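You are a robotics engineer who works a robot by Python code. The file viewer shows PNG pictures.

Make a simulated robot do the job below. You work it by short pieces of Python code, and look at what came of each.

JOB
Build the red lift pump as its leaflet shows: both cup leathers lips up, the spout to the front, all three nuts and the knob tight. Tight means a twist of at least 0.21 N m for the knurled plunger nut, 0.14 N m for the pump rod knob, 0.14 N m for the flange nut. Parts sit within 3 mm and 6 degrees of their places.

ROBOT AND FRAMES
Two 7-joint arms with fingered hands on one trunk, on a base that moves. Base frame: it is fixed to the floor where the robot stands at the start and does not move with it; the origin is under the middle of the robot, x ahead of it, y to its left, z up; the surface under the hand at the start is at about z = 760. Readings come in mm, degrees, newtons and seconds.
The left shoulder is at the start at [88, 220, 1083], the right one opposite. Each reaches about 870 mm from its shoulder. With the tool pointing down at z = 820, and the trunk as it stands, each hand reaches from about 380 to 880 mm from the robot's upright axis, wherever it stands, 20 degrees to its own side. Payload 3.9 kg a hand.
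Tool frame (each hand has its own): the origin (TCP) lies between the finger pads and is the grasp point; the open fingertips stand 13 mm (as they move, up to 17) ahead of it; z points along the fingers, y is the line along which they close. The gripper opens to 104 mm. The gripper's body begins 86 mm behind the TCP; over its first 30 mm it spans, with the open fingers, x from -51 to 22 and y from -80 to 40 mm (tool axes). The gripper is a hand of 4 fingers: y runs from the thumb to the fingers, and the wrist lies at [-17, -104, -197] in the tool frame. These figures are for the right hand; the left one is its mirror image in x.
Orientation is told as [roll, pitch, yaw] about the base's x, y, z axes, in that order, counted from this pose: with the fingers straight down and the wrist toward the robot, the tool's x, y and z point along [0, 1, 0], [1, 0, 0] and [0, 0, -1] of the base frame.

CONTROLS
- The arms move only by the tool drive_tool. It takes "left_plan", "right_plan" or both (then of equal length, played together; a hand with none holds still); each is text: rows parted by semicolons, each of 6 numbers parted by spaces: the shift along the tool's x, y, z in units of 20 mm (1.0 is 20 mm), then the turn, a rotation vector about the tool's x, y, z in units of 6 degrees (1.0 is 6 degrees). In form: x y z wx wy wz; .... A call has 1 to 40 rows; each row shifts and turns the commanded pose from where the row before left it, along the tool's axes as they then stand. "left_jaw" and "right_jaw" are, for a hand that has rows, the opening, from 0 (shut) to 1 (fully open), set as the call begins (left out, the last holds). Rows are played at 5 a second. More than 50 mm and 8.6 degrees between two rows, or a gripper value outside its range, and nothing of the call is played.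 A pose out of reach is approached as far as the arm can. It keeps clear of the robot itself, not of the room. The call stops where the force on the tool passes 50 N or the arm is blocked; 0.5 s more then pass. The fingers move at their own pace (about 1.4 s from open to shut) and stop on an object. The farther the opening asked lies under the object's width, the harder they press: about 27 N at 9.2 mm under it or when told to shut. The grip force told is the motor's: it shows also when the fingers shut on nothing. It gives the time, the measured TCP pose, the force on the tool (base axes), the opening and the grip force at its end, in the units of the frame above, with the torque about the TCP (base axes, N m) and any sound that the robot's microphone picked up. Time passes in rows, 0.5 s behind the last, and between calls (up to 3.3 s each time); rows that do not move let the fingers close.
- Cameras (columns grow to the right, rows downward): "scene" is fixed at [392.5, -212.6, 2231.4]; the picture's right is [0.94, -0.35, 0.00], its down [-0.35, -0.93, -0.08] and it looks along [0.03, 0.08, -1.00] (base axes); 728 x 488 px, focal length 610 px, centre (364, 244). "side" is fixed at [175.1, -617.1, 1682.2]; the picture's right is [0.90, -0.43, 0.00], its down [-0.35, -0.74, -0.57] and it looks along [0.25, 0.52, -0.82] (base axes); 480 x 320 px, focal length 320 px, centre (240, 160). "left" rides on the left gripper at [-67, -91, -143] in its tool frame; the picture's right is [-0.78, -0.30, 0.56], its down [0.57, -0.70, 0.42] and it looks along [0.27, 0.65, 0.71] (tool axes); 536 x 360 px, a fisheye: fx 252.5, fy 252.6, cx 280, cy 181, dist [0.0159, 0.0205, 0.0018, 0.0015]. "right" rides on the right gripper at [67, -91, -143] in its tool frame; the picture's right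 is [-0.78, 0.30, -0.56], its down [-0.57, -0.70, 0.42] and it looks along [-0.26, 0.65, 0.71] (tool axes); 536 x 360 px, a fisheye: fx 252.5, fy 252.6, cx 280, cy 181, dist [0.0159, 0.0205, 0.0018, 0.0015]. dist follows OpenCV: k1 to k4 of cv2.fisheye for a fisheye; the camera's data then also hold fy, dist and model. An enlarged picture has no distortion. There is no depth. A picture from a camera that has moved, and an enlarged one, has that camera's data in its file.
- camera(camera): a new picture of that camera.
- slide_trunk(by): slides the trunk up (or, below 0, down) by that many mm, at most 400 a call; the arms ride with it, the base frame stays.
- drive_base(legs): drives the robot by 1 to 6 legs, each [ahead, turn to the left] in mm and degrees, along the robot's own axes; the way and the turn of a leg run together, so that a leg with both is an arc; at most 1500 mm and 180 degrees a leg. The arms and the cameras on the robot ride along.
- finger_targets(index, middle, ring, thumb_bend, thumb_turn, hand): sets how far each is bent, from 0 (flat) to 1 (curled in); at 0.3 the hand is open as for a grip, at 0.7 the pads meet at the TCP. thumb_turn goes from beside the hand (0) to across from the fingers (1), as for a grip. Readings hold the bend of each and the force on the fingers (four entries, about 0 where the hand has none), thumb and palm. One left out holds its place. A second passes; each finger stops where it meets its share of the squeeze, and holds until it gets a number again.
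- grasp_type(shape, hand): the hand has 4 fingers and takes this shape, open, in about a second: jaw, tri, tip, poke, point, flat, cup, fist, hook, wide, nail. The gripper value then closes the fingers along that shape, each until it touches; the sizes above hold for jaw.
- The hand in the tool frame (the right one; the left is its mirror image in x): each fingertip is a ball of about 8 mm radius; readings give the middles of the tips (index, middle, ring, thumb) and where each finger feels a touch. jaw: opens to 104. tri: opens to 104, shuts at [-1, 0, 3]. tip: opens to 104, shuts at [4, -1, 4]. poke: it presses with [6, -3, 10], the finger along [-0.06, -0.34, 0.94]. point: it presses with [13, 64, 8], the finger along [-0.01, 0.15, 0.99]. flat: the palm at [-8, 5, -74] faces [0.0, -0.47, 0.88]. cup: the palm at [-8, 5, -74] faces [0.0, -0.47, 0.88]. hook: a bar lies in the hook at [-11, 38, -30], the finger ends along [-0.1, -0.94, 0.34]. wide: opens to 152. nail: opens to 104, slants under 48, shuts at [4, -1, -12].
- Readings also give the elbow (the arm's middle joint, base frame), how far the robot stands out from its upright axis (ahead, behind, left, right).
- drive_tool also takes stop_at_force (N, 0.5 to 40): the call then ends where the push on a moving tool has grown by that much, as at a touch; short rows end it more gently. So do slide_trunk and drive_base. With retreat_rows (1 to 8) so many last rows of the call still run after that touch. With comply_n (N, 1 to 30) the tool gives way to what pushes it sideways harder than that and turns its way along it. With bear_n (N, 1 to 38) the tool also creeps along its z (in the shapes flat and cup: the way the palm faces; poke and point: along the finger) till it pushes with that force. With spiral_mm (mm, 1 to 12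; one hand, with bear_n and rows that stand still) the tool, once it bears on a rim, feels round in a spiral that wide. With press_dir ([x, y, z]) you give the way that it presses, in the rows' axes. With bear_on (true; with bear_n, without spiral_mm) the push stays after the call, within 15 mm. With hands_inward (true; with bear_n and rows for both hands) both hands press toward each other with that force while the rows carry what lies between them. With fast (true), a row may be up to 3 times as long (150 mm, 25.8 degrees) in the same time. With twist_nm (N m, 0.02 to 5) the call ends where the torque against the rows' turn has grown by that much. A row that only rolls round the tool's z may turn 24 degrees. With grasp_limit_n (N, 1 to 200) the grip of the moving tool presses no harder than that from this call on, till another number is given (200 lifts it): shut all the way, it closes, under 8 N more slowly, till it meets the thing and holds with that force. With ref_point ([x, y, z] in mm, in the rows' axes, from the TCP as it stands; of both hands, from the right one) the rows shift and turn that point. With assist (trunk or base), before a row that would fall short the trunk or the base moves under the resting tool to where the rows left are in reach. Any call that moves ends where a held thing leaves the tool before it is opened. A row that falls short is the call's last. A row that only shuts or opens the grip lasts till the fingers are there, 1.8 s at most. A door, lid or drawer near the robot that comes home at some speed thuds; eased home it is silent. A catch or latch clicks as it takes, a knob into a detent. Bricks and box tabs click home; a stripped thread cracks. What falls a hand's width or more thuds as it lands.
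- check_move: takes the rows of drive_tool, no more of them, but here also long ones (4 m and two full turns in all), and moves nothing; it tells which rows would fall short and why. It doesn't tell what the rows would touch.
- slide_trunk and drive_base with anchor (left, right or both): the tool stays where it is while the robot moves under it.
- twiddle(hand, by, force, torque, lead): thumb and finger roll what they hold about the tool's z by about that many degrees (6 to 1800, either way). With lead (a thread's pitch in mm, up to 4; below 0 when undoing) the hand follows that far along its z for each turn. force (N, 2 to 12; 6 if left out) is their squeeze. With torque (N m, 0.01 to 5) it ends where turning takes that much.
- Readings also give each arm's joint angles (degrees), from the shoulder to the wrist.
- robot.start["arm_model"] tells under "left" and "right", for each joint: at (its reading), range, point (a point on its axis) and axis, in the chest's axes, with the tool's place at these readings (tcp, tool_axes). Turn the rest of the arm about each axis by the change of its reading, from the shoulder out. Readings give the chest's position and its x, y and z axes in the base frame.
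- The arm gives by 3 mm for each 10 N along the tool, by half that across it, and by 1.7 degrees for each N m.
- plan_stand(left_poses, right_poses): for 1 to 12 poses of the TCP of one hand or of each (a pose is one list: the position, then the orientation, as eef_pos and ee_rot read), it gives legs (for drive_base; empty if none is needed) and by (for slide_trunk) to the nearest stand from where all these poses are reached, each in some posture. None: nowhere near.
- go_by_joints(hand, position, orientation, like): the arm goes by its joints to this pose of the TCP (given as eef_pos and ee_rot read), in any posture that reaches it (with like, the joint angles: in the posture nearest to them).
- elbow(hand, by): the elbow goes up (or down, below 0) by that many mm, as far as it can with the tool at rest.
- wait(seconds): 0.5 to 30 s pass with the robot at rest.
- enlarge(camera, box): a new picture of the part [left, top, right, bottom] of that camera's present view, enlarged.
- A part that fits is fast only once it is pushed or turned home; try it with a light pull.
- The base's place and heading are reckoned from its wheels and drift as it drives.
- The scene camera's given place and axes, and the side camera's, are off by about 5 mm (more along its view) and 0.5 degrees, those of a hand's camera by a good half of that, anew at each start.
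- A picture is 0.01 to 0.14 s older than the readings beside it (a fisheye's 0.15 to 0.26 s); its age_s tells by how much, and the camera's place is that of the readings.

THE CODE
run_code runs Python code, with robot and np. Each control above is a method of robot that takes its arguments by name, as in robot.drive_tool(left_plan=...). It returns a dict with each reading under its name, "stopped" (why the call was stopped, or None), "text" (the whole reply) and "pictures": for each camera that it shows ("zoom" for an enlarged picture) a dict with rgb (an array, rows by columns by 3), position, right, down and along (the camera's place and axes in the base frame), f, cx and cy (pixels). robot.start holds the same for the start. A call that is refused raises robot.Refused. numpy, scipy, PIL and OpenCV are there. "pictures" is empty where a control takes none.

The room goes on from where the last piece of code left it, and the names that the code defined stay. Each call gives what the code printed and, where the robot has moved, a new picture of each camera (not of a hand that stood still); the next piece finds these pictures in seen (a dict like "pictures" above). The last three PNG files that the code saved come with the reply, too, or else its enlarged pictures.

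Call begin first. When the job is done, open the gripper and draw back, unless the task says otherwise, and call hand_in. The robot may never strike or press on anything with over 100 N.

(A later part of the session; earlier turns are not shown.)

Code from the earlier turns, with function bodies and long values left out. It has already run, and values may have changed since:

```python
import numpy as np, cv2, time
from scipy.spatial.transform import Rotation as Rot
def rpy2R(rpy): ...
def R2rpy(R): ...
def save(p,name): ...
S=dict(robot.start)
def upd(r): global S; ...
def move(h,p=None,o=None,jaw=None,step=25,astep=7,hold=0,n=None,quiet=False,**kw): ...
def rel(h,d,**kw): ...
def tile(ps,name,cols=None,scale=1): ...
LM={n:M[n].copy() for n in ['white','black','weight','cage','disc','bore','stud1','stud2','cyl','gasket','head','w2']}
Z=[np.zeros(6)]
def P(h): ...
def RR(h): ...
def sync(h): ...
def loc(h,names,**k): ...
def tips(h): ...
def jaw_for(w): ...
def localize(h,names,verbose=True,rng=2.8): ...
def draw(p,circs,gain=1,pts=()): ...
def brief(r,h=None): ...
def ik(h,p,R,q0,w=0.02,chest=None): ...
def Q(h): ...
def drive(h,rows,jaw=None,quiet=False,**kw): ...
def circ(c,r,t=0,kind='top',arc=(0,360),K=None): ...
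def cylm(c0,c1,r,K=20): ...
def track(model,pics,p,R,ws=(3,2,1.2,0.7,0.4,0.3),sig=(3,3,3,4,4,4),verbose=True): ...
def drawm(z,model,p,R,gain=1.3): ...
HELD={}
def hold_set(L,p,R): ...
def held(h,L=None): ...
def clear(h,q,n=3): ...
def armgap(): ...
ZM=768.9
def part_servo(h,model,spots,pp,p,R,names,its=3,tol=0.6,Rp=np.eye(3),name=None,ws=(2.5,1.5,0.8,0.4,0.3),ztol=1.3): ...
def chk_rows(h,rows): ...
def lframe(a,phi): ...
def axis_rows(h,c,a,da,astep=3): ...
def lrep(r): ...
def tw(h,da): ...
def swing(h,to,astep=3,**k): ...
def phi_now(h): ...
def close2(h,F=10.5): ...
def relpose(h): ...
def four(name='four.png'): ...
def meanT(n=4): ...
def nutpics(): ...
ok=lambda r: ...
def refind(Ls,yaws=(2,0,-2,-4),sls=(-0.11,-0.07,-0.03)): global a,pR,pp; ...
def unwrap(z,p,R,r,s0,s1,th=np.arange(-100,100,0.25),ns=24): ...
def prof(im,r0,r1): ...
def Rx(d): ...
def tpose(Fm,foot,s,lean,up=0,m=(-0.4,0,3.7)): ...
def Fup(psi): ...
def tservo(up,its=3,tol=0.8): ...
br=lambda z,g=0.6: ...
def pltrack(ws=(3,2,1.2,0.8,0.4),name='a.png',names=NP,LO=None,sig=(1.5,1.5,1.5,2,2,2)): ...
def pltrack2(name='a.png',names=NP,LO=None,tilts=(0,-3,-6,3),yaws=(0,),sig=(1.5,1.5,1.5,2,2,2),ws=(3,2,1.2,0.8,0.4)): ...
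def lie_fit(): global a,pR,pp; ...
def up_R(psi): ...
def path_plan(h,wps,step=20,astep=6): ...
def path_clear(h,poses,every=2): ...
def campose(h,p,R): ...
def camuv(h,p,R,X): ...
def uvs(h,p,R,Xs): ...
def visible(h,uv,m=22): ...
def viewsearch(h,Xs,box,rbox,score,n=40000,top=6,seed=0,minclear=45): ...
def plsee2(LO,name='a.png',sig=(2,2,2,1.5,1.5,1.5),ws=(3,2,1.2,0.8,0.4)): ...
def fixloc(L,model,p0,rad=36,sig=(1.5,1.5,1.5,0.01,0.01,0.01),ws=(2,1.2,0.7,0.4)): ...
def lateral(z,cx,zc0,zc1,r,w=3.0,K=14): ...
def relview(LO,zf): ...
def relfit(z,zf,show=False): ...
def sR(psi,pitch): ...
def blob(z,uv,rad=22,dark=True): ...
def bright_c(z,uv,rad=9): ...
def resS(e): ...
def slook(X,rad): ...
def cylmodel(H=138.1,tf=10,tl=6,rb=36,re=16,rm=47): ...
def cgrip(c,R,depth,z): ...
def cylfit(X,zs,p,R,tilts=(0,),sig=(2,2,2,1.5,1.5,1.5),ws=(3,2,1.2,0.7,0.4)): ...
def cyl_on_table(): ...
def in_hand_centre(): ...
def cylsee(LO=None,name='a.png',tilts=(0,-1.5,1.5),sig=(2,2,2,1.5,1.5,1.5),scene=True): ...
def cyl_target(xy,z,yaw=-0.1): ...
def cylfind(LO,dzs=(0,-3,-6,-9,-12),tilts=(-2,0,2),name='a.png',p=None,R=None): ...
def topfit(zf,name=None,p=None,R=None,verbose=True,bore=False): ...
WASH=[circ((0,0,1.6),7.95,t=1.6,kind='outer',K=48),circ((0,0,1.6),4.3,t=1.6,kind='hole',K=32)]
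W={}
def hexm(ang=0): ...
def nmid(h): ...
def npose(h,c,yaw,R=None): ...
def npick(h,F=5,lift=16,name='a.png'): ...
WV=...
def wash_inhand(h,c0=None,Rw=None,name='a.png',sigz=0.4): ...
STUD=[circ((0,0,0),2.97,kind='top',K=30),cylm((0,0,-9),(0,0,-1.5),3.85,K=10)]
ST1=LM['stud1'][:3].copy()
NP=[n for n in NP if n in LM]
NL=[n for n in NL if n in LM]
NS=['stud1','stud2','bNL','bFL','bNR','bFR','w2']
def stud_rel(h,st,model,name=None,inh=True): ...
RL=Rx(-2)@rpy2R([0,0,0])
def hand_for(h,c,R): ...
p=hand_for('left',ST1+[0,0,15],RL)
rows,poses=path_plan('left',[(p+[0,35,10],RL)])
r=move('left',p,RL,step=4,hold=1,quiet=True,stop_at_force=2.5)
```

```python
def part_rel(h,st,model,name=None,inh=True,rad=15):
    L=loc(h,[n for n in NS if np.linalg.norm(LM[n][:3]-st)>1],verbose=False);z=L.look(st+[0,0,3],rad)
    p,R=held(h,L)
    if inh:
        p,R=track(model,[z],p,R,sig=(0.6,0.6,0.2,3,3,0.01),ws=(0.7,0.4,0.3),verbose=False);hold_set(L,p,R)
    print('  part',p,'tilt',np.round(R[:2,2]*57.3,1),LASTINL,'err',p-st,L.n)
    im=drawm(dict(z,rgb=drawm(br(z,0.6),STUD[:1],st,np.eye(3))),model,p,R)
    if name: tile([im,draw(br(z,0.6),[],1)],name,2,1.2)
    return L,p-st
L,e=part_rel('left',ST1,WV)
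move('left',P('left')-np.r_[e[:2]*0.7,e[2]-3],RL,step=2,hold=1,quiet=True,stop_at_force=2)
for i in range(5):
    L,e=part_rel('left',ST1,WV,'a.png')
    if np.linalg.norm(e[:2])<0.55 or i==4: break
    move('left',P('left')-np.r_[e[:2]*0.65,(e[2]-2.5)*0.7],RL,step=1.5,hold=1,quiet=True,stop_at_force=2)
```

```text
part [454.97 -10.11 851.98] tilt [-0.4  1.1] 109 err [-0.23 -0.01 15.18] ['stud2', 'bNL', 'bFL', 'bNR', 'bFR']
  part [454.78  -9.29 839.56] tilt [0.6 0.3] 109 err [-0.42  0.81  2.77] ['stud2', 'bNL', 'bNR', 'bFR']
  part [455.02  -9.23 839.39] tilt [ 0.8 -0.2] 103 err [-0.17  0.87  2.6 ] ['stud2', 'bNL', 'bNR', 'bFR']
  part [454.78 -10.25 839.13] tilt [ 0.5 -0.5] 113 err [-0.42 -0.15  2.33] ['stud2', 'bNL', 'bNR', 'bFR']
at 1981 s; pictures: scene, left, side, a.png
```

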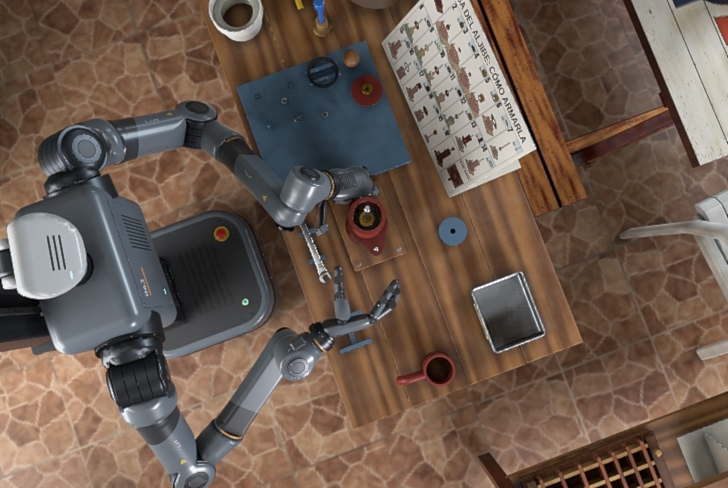

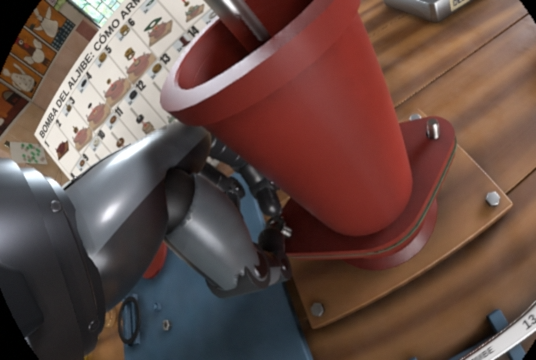

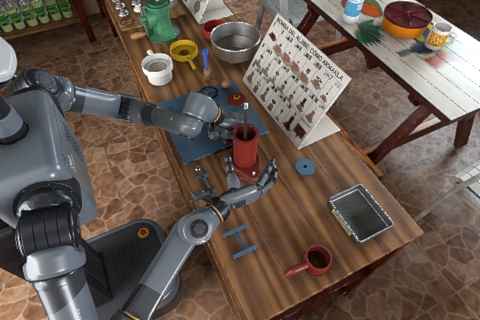

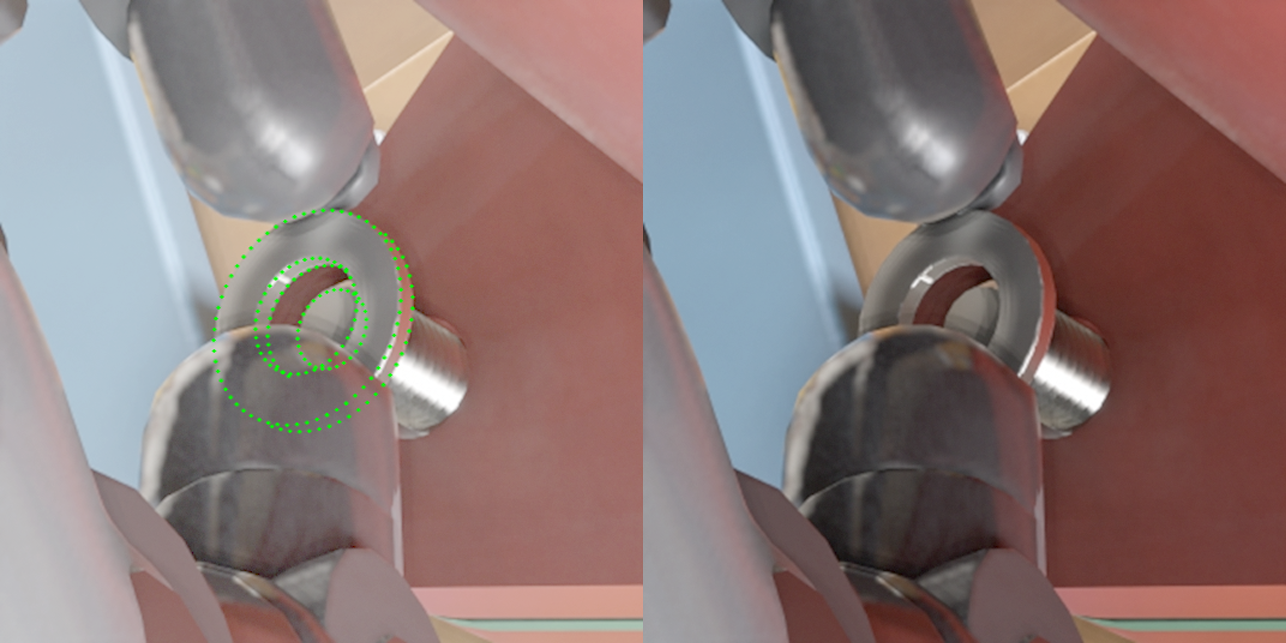

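```python
r=move('left',P('left')+[0.2,0.1,-6.5],RL,step=0.8,hold=1,quiet=True,stop_at_force=2);brief(r,'left')
L,e=part_rel('left',ST1,WV,'a.png')
```

```text
L pos [458.3  -7.6 830.6] rot [-2.3  0.1  0.1] F [0.  0.2 0. ] T [ 0.03 -0.01  0.01] w 7.7 gf 5.0 t 1984.8
   touch [[-3.0, 5.5, -4.7], None, None, [-0.4, -10.2, -5.0]] ff [4.0, 0.0, 0.1, 0.1, 4.0]
  extra {'stops so far': '1, the hardest at 61 N'}
  part [455.66 -10.57 833.65] tilt [ 1.1 -0.2] 111 err [ 0.47 -0.47 -3.14] ['stud2', 'bNL', 'bNR', 'bFR']
at 1988 s; pictures: scene, left, side, a.png
```

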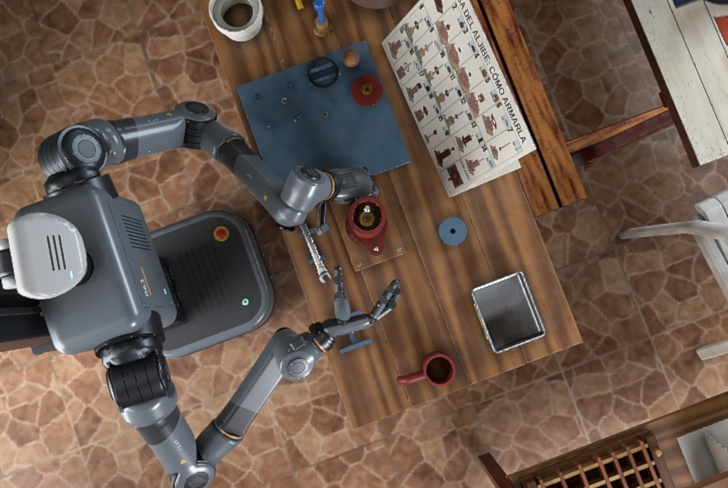

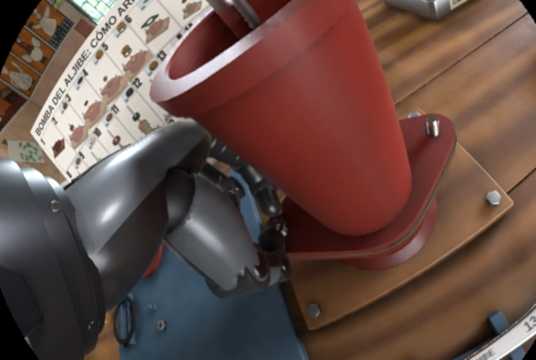

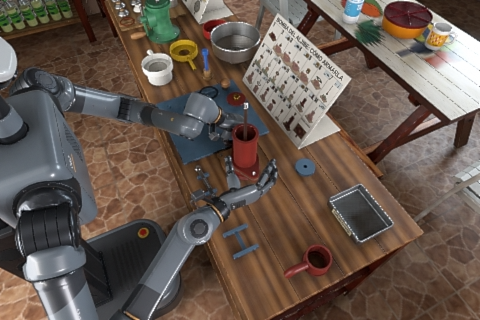

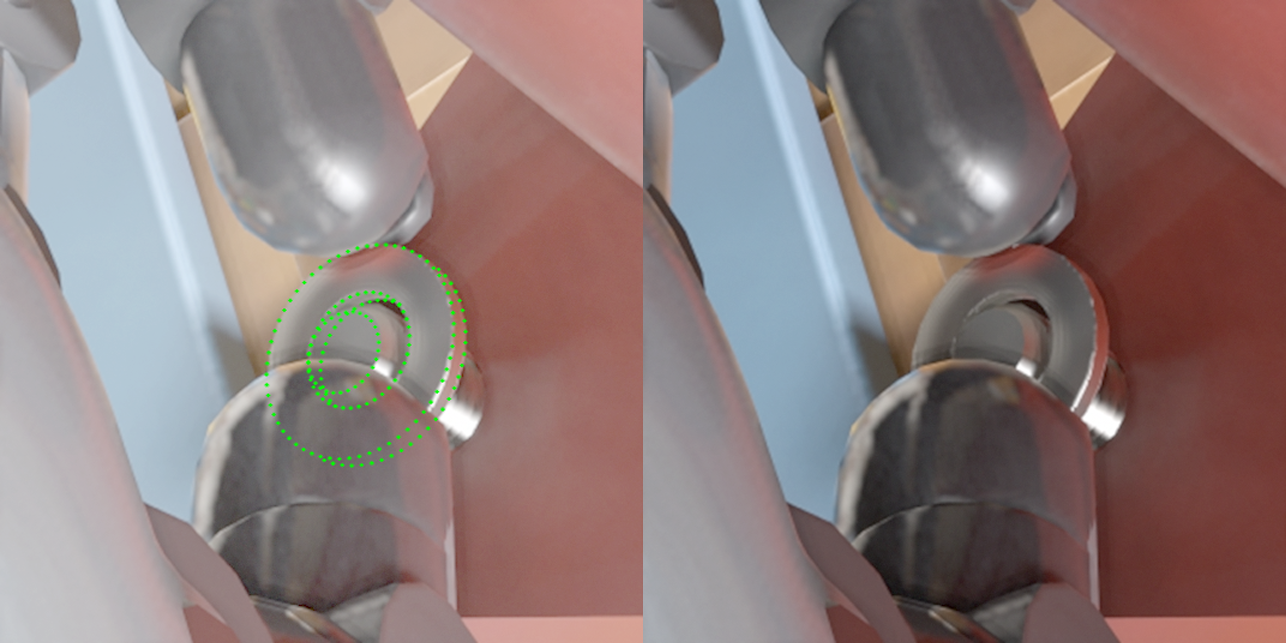

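```python
r=move('left',P('left')+[-0.3,0.3,-3],RL,step=0.8,hold=0,quiet=True,stop_at_force=2);brief(r,'left')
r=drive('left',Z*5,jaw=jaw_for(24),grasp_limit_n=200,quiet=True);brief(r,'left')
r=move('left',P('left')+[0,2,18],RL,step=4,quiet=True,stop_at_force=3)
r=move('left',P('left')+[0,25,10],RL,step=8,hold=1,quiet=True)
L=loc('left',NS);z=L.look(ST1-[0,0,8],16)
q,Rq=track(WV,[z],np.r_[ST1[:2],823.8],np.eye(3),sig=(1,1,3,3,3,0.01),ws=(1.5,0.8,0.4,0.3))
tile([drawm(br(z,0.6),WV,q,Rq),draw(br(z,0.6),[],1)],'a.png',2,1.0)
```

```text
L pos [457.1  -7.7 828.9] rot [-2.2  0.1  0.1] F [0.  0.7 0.2] T [ 0.   -0.01 -0.02] w 7.7 gf 4.3 t 1991.2
   touch [[-2.7, 4.3, -5.7], None, None, [-0.3, -9.4, -5.0]] ff [4.5, 0.0, 0.1, 0.0, 4.0]
  extra {'stops so far': '1, the hardest at 61 N'}
L pos [457.2  -8.9 828.5] rot [-2.2  0.1  0.1] F [0.12 0.11 0.02] T [0.01 0.04 0.02] w 24.5 gf 0.0 t 1993.3
  extra {'stops so far': '1, the hardest at 61 N'}
loc left [457.39  19.73 855.53] [-1.77 -0.16 -0.03] corr [ 0.26  0.06 -1.3 ] {'stud1': (0.07, 0.8), 'stud2': (0.05, 0.9), 'bNL': (0.17, 0.6), 'bFL': (0.12, 0.7), 'bNR': (0.08, 0.6)}
  track [455.3  -10.57 823.31] rot [ 1.16 -1.83 -0.02] inl 112/149
at 2000 s; pictures: scene, left, side, a.png
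```

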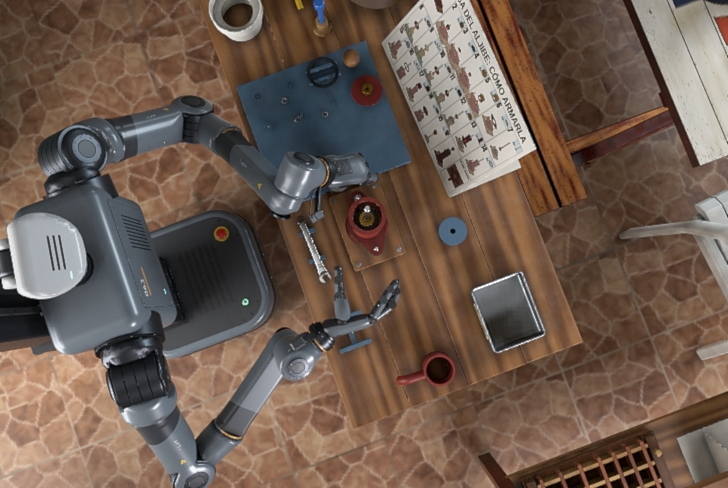

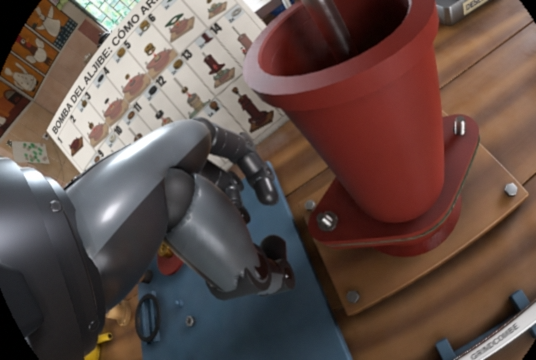

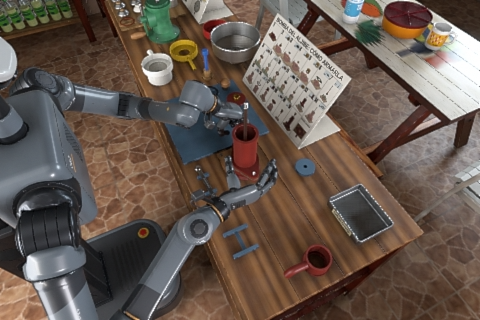

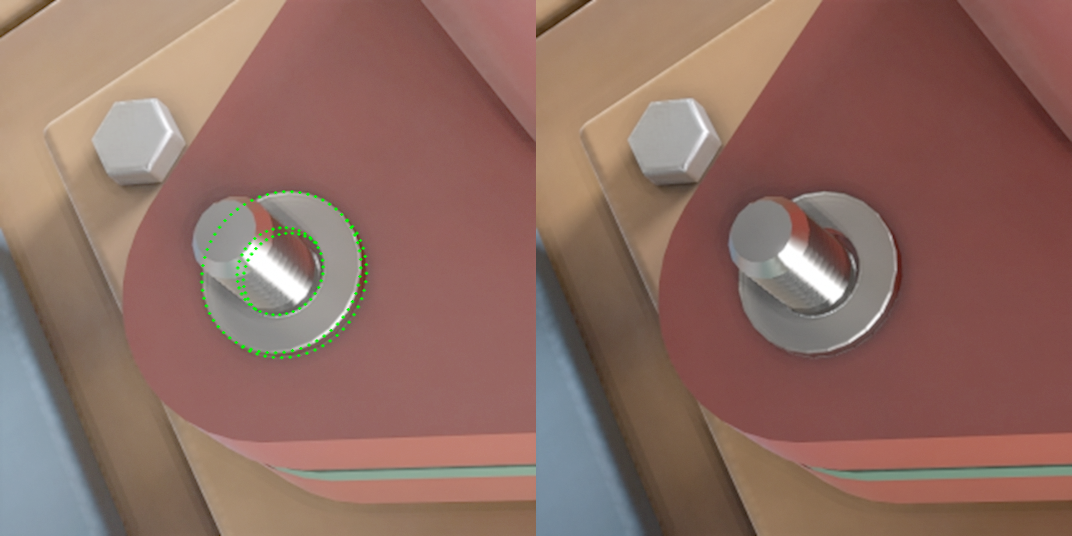

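```python
r=move('left',[440,120,930],rpy2R([0,0,0]),step=15,quiet=True)
r=move('left',[400,470,1010],rpy2R([0,0,25]),step=25,quiet=True,hold=1);print(Q('left'),clear('left',Q('left')))
sync('right')
pw,Rw=npose('right',np.r_[W['w2'][:2],ZM],82)
wps=[(np.array([420,-260,960.]),rpy2R([30,0,10])),(np.array([390,-220,920.]),rpy2R([0,0,55])),(np.array([335,-130,900.]),rpy2R([0,0,82])),(np.array([340,60,880.]),Rw),(pw+[0,0,60],Rw),(pw,Rw)]
rows,poses=path_plan('right',wps,step=30,astep=8);print(len(rows));path_clear('right',poses,3);print(chk_rows('right',rows)[:300])
```

```text
[  17.1   64.5   15.2  115.6   50.2 -102.    39.1] [(186, 'palm', 'bottle'), (243, 'neck', 'bottle'), (249, 'upper', 'table')]
37
0 [-15.  61.  -7. 133.  -8. -15. 149.] 0.0 [(154, 'palm', 'cyl'), (176, 'palm', 's2')]
3 [-18.  90.  -1. 126.   0.   1. 150.] 0.0 [(171, 'palm', 'cyl'), (188, 'palm', 'spout')]
6 [-21. 112.   1. 116.   2.  17. 149.] 0.0 [(179, 'palm', 'cyl'), (197, 'palm', 'head')]
9 [-27. 131.   4. 106.   1.  30. 146.] 0.0 [(177, 'palm', 'cyl'), (197, 'palm', 'rod')]
12 [-32. 133.  12. 105.  -3.  33. 130.] 0.0 [(138, 'palm', 'cyl'), (156, 'palm', 'rod')]
15 [-36. 135.  17. 106.  -9.  34. 115.] 0.0 [(98, 'palm', 'cyl'), (117, 'palm', 'rod')]
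18 [-41. 138.  24. 109. -10.  36. 102.] 0.0 [(54, 'palm', 'cyl'), (75, 'palm', 'rod')]
21 [-49. 145.  36. 110.  -9.  36.  97.] 0.0 [(36, 'palm', 'cyl'), (62, 'palm', 'rod')]
24 [-64. 145.  55. 112. -25.  27. 114.] 26.4 [(56, 'palm', 'cyl'), (75, 'neck', 'cyl')]
27 [-64. 145.  54. 123.  -5.  10.  95.] 78.8 [(88, 'palm', 'cyl'), (91, 'neck', 'cyl')]
30 [-64. 145.  64. 134.  72.  -7.  24.] 141.7 [(98, 'neck', 'cyl'), (100, 'palm', 'cyl')]
33 [-64. 145.  64. 134.  70.  -4.  27.] 215.8 [(103, 'neck', 'cyl'), (108, 'palm', 'cyl')]
36 [-64. 145.  61. 135.  81.  -1.  13.] 269.0 [(94, 'neck', 'cyl'), (97, 'palm', 'cyl')]
every row is in reach
right fingertips at the last pose, as now bent (base frame): [[387.0, 293.0, 766.0], [411.0, 293.0, 765.0], [434.0, 290.0, 769.0], [383.0, 176.0, 768.0]]
at 2010 s; pictures: scene, left, side
```

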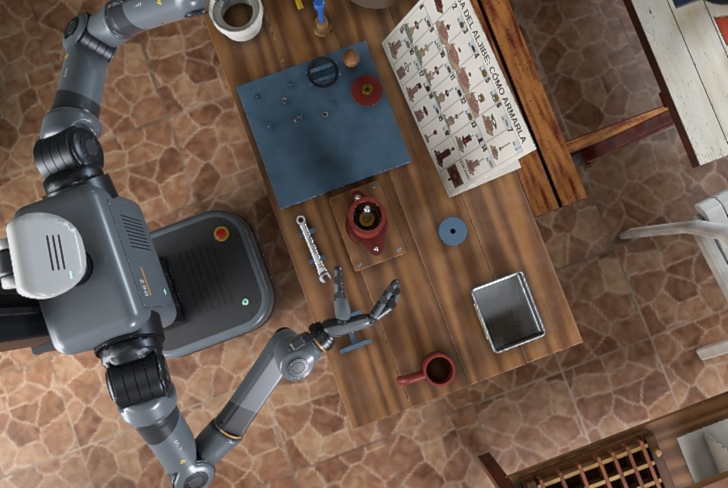

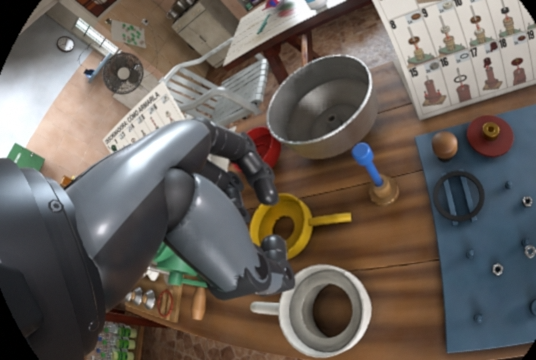

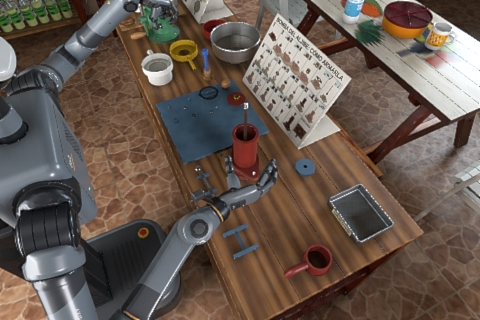

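```python
import inspect
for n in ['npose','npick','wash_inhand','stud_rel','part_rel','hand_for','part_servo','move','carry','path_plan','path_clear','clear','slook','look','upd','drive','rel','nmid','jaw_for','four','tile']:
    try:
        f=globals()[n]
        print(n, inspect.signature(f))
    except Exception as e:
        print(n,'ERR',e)
print(W.keys())
print(P('right'),R2rpy(RR('right')),Q('right') if callable(Q) else None)
```

```text
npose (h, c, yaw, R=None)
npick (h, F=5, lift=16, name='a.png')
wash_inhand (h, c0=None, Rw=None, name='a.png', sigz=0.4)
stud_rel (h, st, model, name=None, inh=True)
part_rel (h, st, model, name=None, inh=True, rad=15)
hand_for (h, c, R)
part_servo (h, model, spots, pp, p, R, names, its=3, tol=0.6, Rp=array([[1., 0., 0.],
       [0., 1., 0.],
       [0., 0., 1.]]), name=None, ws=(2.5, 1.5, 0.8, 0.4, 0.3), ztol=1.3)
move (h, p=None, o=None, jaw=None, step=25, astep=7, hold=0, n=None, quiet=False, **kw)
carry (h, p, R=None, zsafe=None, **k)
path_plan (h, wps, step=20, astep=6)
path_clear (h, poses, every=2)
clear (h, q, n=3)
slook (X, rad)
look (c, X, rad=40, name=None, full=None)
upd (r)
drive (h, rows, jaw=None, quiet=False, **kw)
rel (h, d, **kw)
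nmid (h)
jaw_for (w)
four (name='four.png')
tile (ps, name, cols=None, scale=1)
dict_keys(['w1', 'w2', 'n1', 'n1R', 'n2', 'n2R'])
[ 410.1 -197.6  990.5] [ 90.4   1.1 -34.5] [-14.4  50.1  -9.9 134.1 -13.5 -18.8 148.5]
at 2010 s; pictures: none, as the robot has not moved
```

```python
import dis
four('four.png')
print(P('left'),R2rpy(RR('left')),Q('left'))
print(P('right'),R2rpy(RR('right')),Q('right'))
print([k for k in S.keys()])
```

```text
[ 399.76  469.64 1010.06] [-0.   0.  24.9] [  17.1   64.5   15.2  115.6   50.2 -102.    39.1]
[ 410.1 -197.6  990.5] [ 90.4   1.1 -34.5] [-14.4  50.1  -9.9 134.1 -13.5 -18.8 148.5]
['stopped', 'text', 'clock', 'left_eef_pos', 'left_ee_rot', 'left_contact_force', 'left_torque', 'left_gripper_width', 'left_finger_force', 'left_shape', 'left_bend', 'left_finger forces', 'left_fingertips', 'left_joint angles', 'left_elbow', 'right_eef_pos', 'right_ee_rot', 'right_contact_force', 'right_torque', 'right_gripper_width', 'right_finger_force', 'right_shape', 'right_bend', 'right_finger forces', 'right_fingertips', 'right_joint angles', 'right_elbow', 'trunk travel left (down, up)', 'robot x, y, heading', 'stands out', 'chest position', 'chest axes', 'pictures', 'arm_model', "left joints allow a turn about the tool's z of", "right joints allow a turn about the tool's z of", 'left_mean force', 'right_mean force', 'left_touch', 'stopped in row 8 (left hand)', 'stopped in row 3 (left hand)', 'stopped in row 4 (left hand)', 'stopped in row 14 (left hand)', 'right hand out of reach, approached as far as the arm can', 'right_touch', 'stopped in row 4 (right hand)', 'stopped in row 14 (right hand)', 'stopped in row 11 (left hand)', 'stopped in row 22 (left hand)', 'stopped in row 6 (left hand)', 'stops so far', 'stopped in row 1 (left hand)', 'stopped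 in row 5 (left hand)', 'stopped in row 13 (left hand)', 'stopped in row 7 (right hand)', 'stopped in row 2 (right hand)', 'stopped in row 1 (right hand)', 'stopped in row 3 (right hand)', 'stopped in row 9 (right hand)', 'stopped in row 5 (right hand)', 'stopped in row 10 (right hand)']
at 2013 s; pictures: four.png
```

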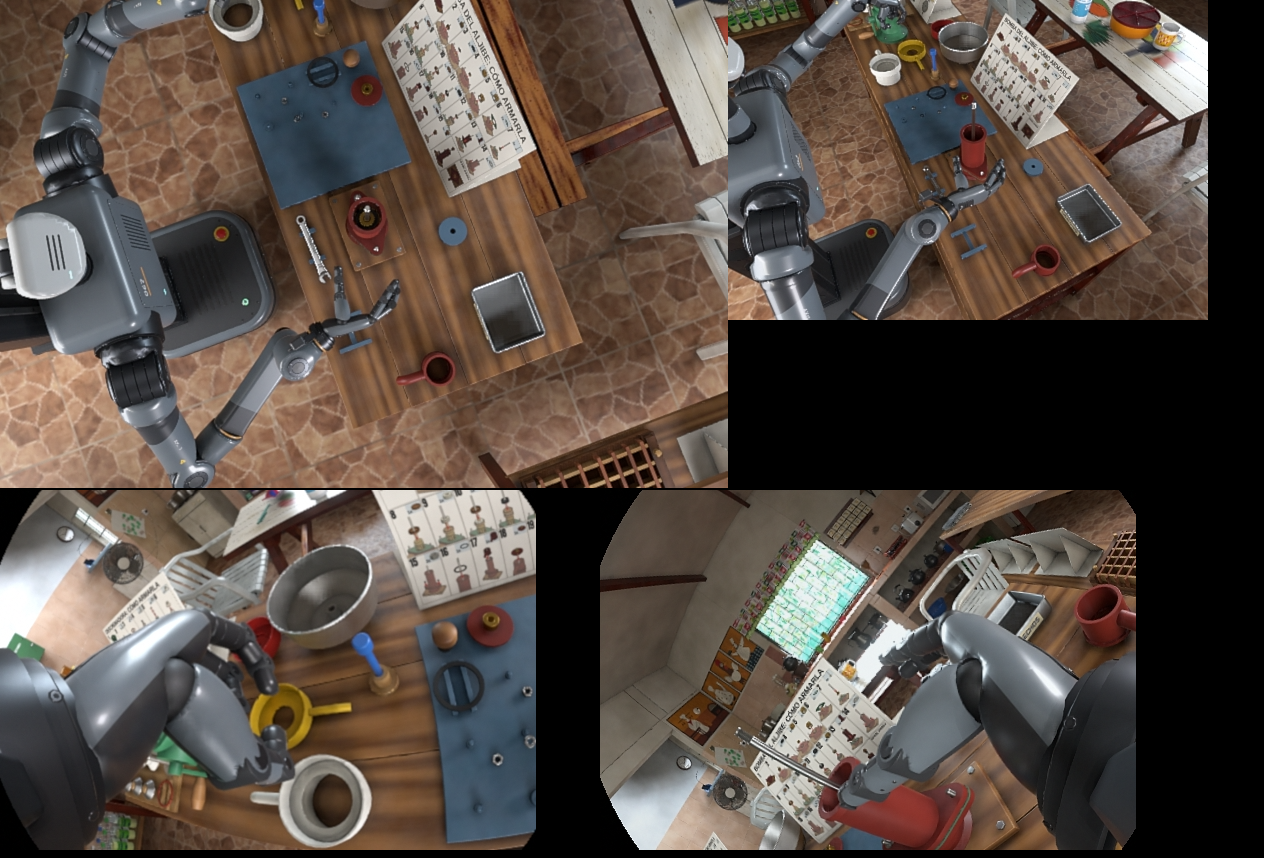

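```python
sync('right')
r=move('right',[380,-330,1030],step=25,quiet=True);brief(r,'right')
r=move('right',[360,-430,1060],step=25,quiet=True);brief(r,'right');print(Q('right'))
q,e=ik('right',np.array([340,-400,1000.]),rpy2R([0,0,10]),np.array([30,60,-7,110,50,-100,21.]));print(q,e,clear('right',q,3))
```

```text
R pos [ 379.2 -329.4 1029.7] rot [ 90.4   1.1 -34.3] F [-0.5 -0.8  0.4] T [-0.03  0.01  0.01] w 96.2 gf 0.0 t 2016.5
  extra {'stops so far': '1, the hardest at 61 N'}
R pos [ 359.  -428.  1060.8] rot [ 90.3   1.1 -34.4] F [ 0.3 -0.2 -1.4] T [ 0.02 -0.02 -0.02] w 96.2 gf 0.0 t 2018.1
  extra {'stops so far': '1, the hardest at 61 N'}
[-53.   69.6  37.2 119.   11.1  18.8 156.5]
[  13.91   49.48   28.59  128.71   63.43 -109.97   11.42] 0.008002034077142933 [(219, 'upper', 'table'), (235, 'fore', 'table'), (248, 'palm', 'spout')]
at 2018 s; pictures: scene, right, side
```

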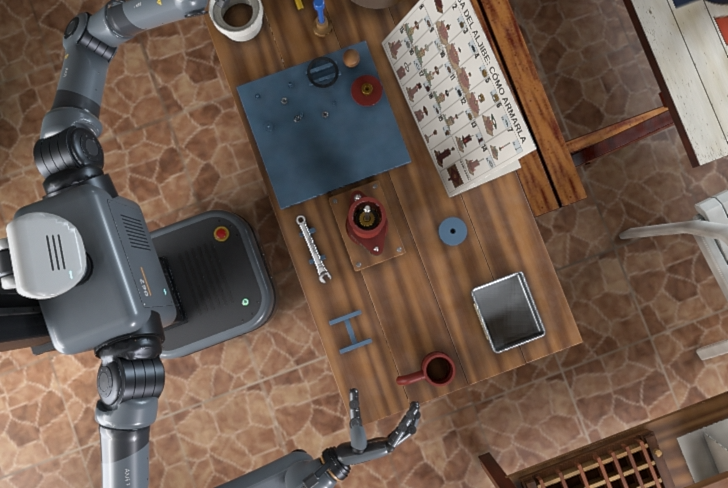

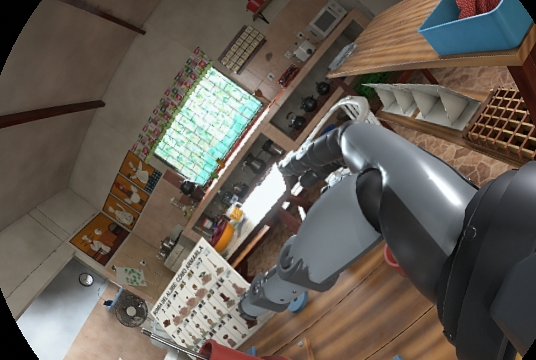

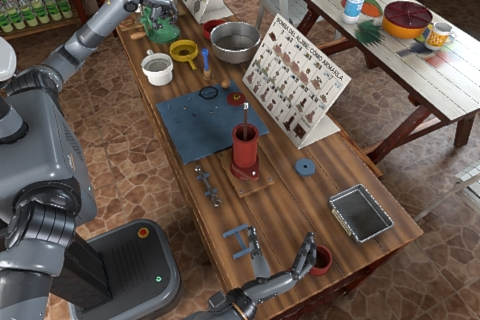

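```python
r=robot.go_by_joints(hand='right',position=[350,-400,1020],orientation=[0,0,20],like=[14,55,15,125,63,-105,20]);upd(r);sync('right');brief(r,'right');print(Q('right'),S['right_elbow'],S['chest position'])
r=robot.grasp_type(shape='nail',hand='right');upd(r);brief(r,'right')
r=drive('right',Z*6,jaw=jaw_for(26),grasp_limit_n=200,quiet=True);brief(r,'right');print(tips('right'))
```

```text
R pos [ 350.7 -398.7 1020.2] rot [ 0.1 -0.1 20. ] F [-0.7  0.5  1.6] T [ 0.04 -0.03  0.02] w 96.2 gf 0.0 t 2023.7
  extra {'stops so far': '1, the hardest at 61 N'}
[ -1.4  77.   32.6 122.1  89.7 -86.5   7.9] [-30.6, -506.8, 1022.3] [-123.8, -0.2, 1072.9]
R pos [ 351.  -398.7 1020.4] rot [ 0.1 -0.3 19.8] F [ 0.4  0.4 -0.6] T [ 0.   -0.01 -0.03] w 95.1 gf 0.1 t 2024.8
  extra {'stops so far': '1, the hardest at 61 N'}
R pos [ 351.1 -398.7 1020.3] rot [ 0.1 -0.3 19.9] F [ 0.06 -0.04  0.02] T [ 0.01 -0.03  0.03] w 26.3 gf 0.0 t 2027.7
  extra {'stops so far': '1, the hardest at 61 N'}
[[  8.7  19.8 -11.7]
 [-11.1  -4.1 -46.1]
 [-30.   -6.8 -53.6]
 [  1.3 -21.8 -13.2]]
at 2028 s; pictures: scene, right, side
```

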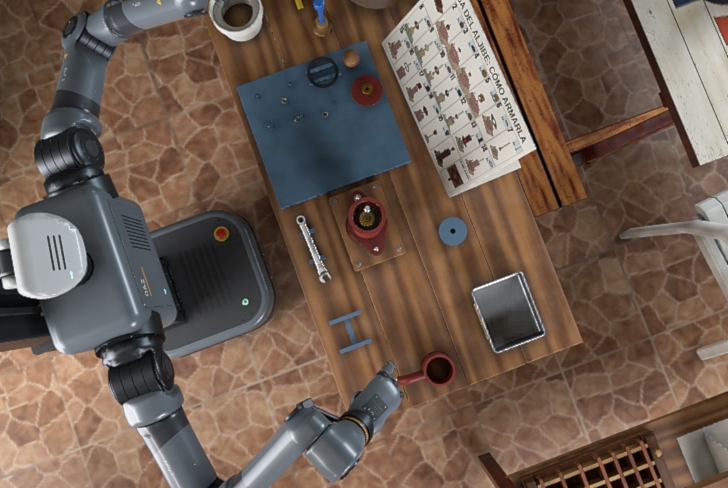

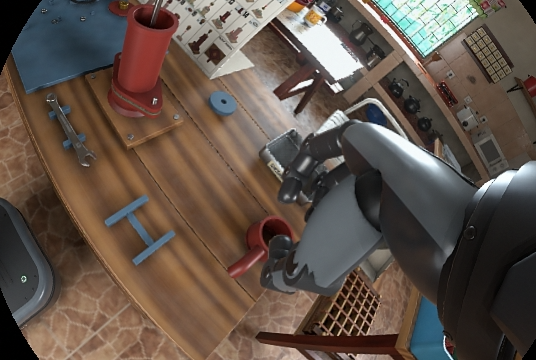

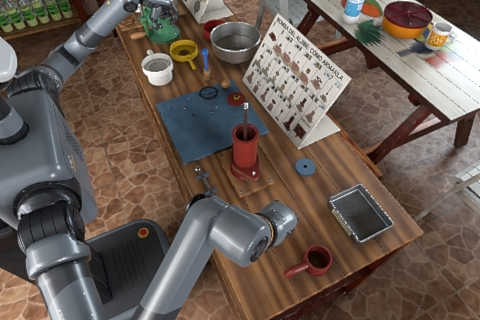

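```python
pw,Rw=npose('right',np.r_[W['w2'][:2],ZM],82);print(pw)
wps=[([340,-260,950],rpy2R([0,0,55])),([320,-130,910],rpy2R([0,0,82])),([325,60,880],Rw),(pw+[-15,-30,70],Rw)]
rows,poses=path_plan('right',wps)
print(len(rows));path_clear('right',poses,3)
print(chk_rows('right',rows[:40]) if len(rows)<=40 else 'long')
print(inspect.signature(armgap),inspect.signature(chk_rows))
```

```text
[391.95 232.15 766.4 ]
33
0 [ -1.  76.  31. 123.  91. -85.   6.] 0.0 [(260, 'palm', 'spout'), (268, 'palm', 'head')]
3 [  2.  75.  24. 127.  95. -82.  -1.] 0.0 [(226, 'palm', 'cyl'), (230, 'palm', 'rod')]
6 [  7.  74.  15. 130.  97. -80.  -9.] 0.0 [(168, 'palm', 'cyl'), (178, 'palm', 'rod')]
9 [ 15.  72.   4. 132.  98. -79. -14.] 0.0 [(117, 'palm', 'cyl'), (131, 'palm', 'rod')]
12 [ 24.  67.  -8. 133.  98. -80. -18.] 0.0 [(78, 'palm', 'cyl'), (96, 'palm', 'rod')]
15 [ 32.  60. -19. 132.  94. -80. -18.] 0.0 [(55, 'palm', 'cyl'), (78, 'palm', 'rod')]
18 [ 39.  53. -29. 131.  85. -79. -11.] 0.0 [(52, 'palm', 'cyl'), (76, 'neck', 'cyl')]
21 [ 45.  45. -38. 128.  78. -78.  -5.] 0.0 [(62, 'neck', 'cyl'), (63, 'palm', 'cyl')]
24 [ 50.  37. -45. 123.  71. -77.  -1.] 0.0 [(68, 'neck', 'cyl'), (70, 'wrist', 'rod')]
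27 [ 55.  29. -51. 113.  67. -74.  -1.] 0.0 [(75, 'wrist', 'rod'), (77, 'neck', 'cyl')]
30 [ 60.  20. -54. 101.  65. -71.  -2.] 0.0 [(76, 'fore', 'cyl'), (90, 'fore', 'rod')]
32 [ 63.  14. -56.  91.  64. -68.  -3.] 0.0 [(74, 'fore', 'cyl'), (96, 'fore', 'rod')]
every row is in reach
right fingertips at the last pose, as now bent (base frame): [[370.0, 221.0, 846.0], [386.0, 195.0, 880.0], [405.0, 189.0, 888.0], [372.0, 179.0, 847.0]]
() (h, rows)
at 2028 s; pictures: scene, side
```

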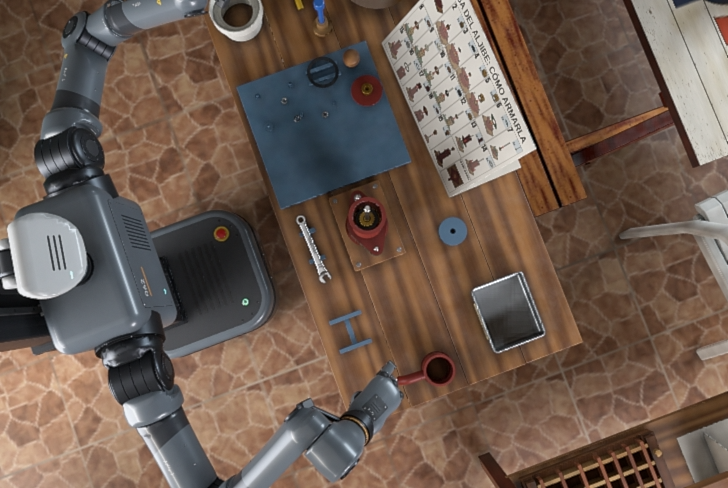

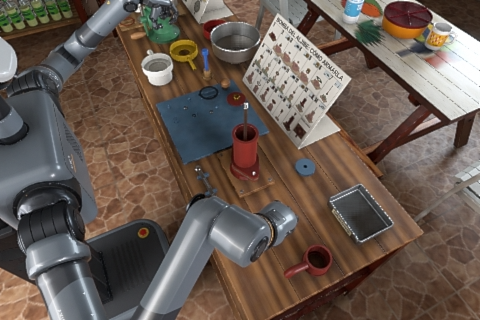

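```python
r=drive('right',rows[:17],quiet=True);brief(r,'right');print(Q('right'),S['right_elbow'],clear('right',Q('right'),3))
```

```text
R pos [319.4 -94.9 903.3] rot [ 0.2  0.4 81.9] F [ 0.3  1.1 -0.4] T [ 0.02 -0.02 -0.03] w 26.3 gf 0.1 t 2031.6
  extra {'stops so far': '1, the hardest at 61 N'}
[ 35.2  59.5 -23.  132.3  91.6 -79.3 -15.3] [109.5, -448.6, 972.0] [(52, 'palm', 'cyl'), (76, 'palm', 'rod'), (97, 'neck', 'cyl')]
at 2032 s; pictures: scene, right, side
```

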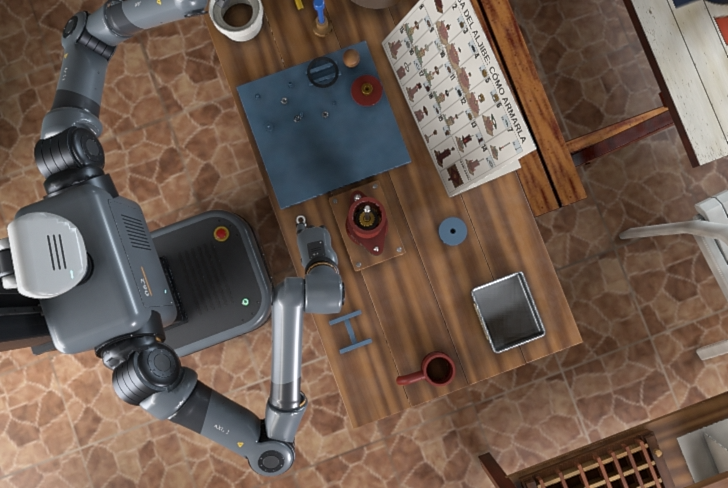

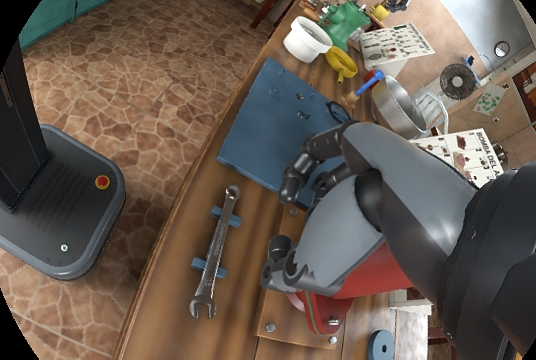

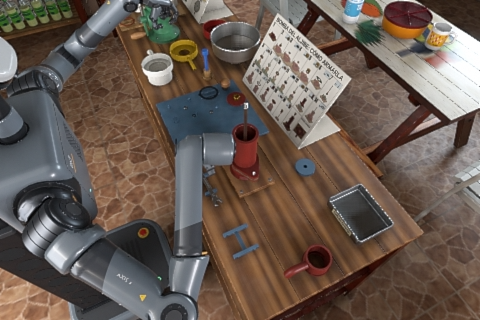

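```python
r=drive('right',rows[17:],quiet=True);brief(r,'right');print(Q('right'),S['right_elbow'],clear('right',Q('right'),3))
q,e=ik('right',pw,Rw,Q('right'));print(q,e,clear('right',q,4))
```

```text
R pos [376.3 200.2 834.4] rot [ 0.1  0.4 81.9] F [ 0.3 -0.2 -0.3] T [ 0.   -0.01  0.02] w 26.3 gf 0.0 t 2035.3
  extra {'stops so far': '1, the hardest at 61 N'}
[ 63.3  14.3 -57.   91.7  65.1 -67.8  -2.8] [228.5, -216.3, 964.9] [(74, 'fore', 'cyl'), (95, 'fore', 'rod'), (112, 'wrist', 'cyl')]
[ 62.33   6.62 -61.68  77.39  63.32 -59.36  -8.65] 0.003808284471424655 [(49, 'palm', 'table'), (70, 'fore', 'cyl'), (76, 'neck', 'table'), (105, 'fore', 'rod')]
at 2035 s; pictures: scene, right, side
```

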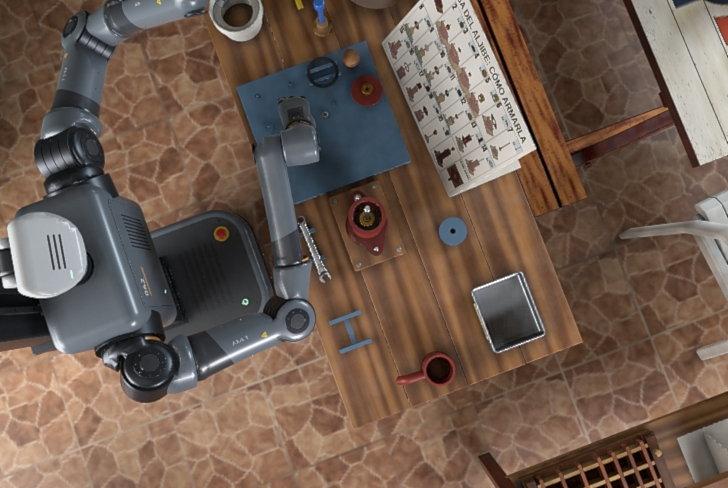

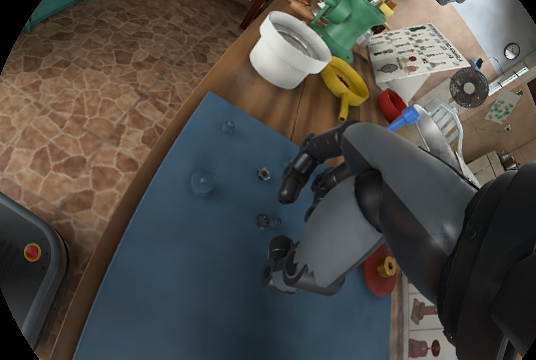

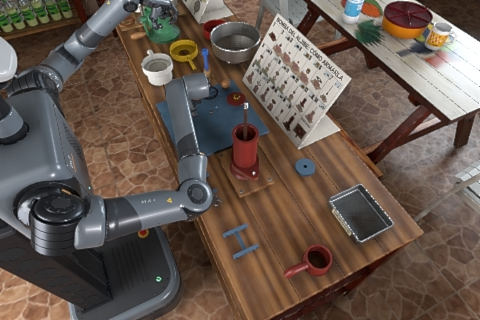

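```python
r=move('right',pw+[0,0,30],Rw,step=12,hold=2,quiet=True);brief(r,'right')
out=part_servo('right',WASH,[((0,0,0),16)],W['w2'],pw+[0,0,30],Rw,['w2'],name='a.png')
print(P('right'),R2rpy(RR('right')),S['right_eef_pos'])
```

```text
R pos [390.7 232.2 797.4] rot [ 0.3  0.  81.9] F [ 0.17 -0.09  0.  ] T [0.01 0.03 0.01] w 26.3 gf 0.0 t 2036.7
  extra {'stops so far': '1, the hardest at 61 N'}
  part at [387.88 231.73 769.84] inl 55 err [ 1.26  0.06 -1.22] ['w2']
  part at [387.93 231.79 768.45] inl 72 err [-0.16  0.32 -1.05] ['w2']
[392.54 232.16 796.99] [ 0.11 -0.13 82.33] [392.0, 231.6, 796.6]
at 2039 s; pictures: scene, right, side, a.png
```

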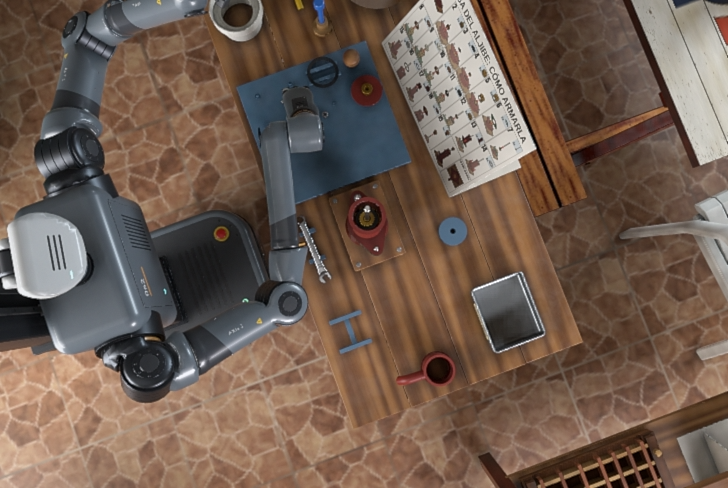

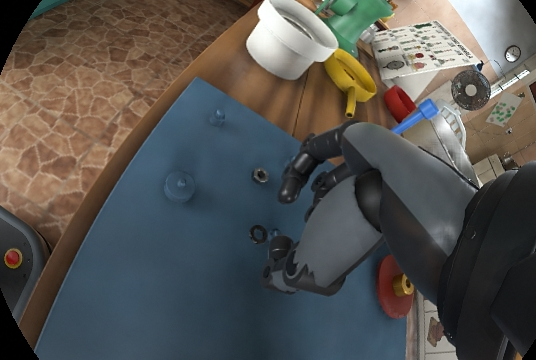

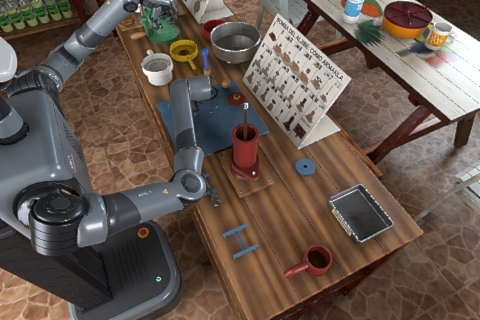

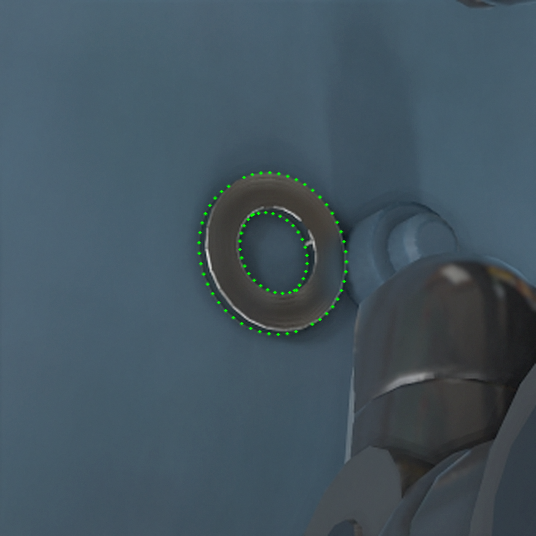

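```python
r=rel('right',[0,0,-24],step=8,hold=2,quiet=True,stop_at_force=3);brief(r,'right')
out=part_servo('right',WASH,[((0,0,0),18)],W['w2'],pw+[0,0,5],Rw,['w2'],name='a.png')
print(P('right'),R2rpy(RR('right')),S['right_eef_pos'])
```

```text
R pos [393.  231.7 772.2] rot [ 0.1  0.  82.4] F [-0.09 -0.3   0.11] T [0.   0.01 0.  ] w 26.3 gf 0.2 t 2040.1
  extra {'stops so far': '1, the hardest at 61 N'}
  part at [387.98 231.87 768.39] inl 70 err [-0.06  0.15 -2.07] ['w2']
  part at [388.05 231.91 768.3 ] inl 74 err [-0.63 -0.38  0.84] ['w2']
  part at [388.01 231.84 768.42] inl 75 err [-0.75 -0.31 -0.39] ['w2']
  part at [388.08 231.89 768.25] inl 72 err [-0.48  0.43  0.02] ['w2']
[393.   232.14 770.73] [ 0.08 -0.05 81.93] [391.0, 232.9, 770.8]
at 2044 s; pictures: scene, right, side, a.png
```

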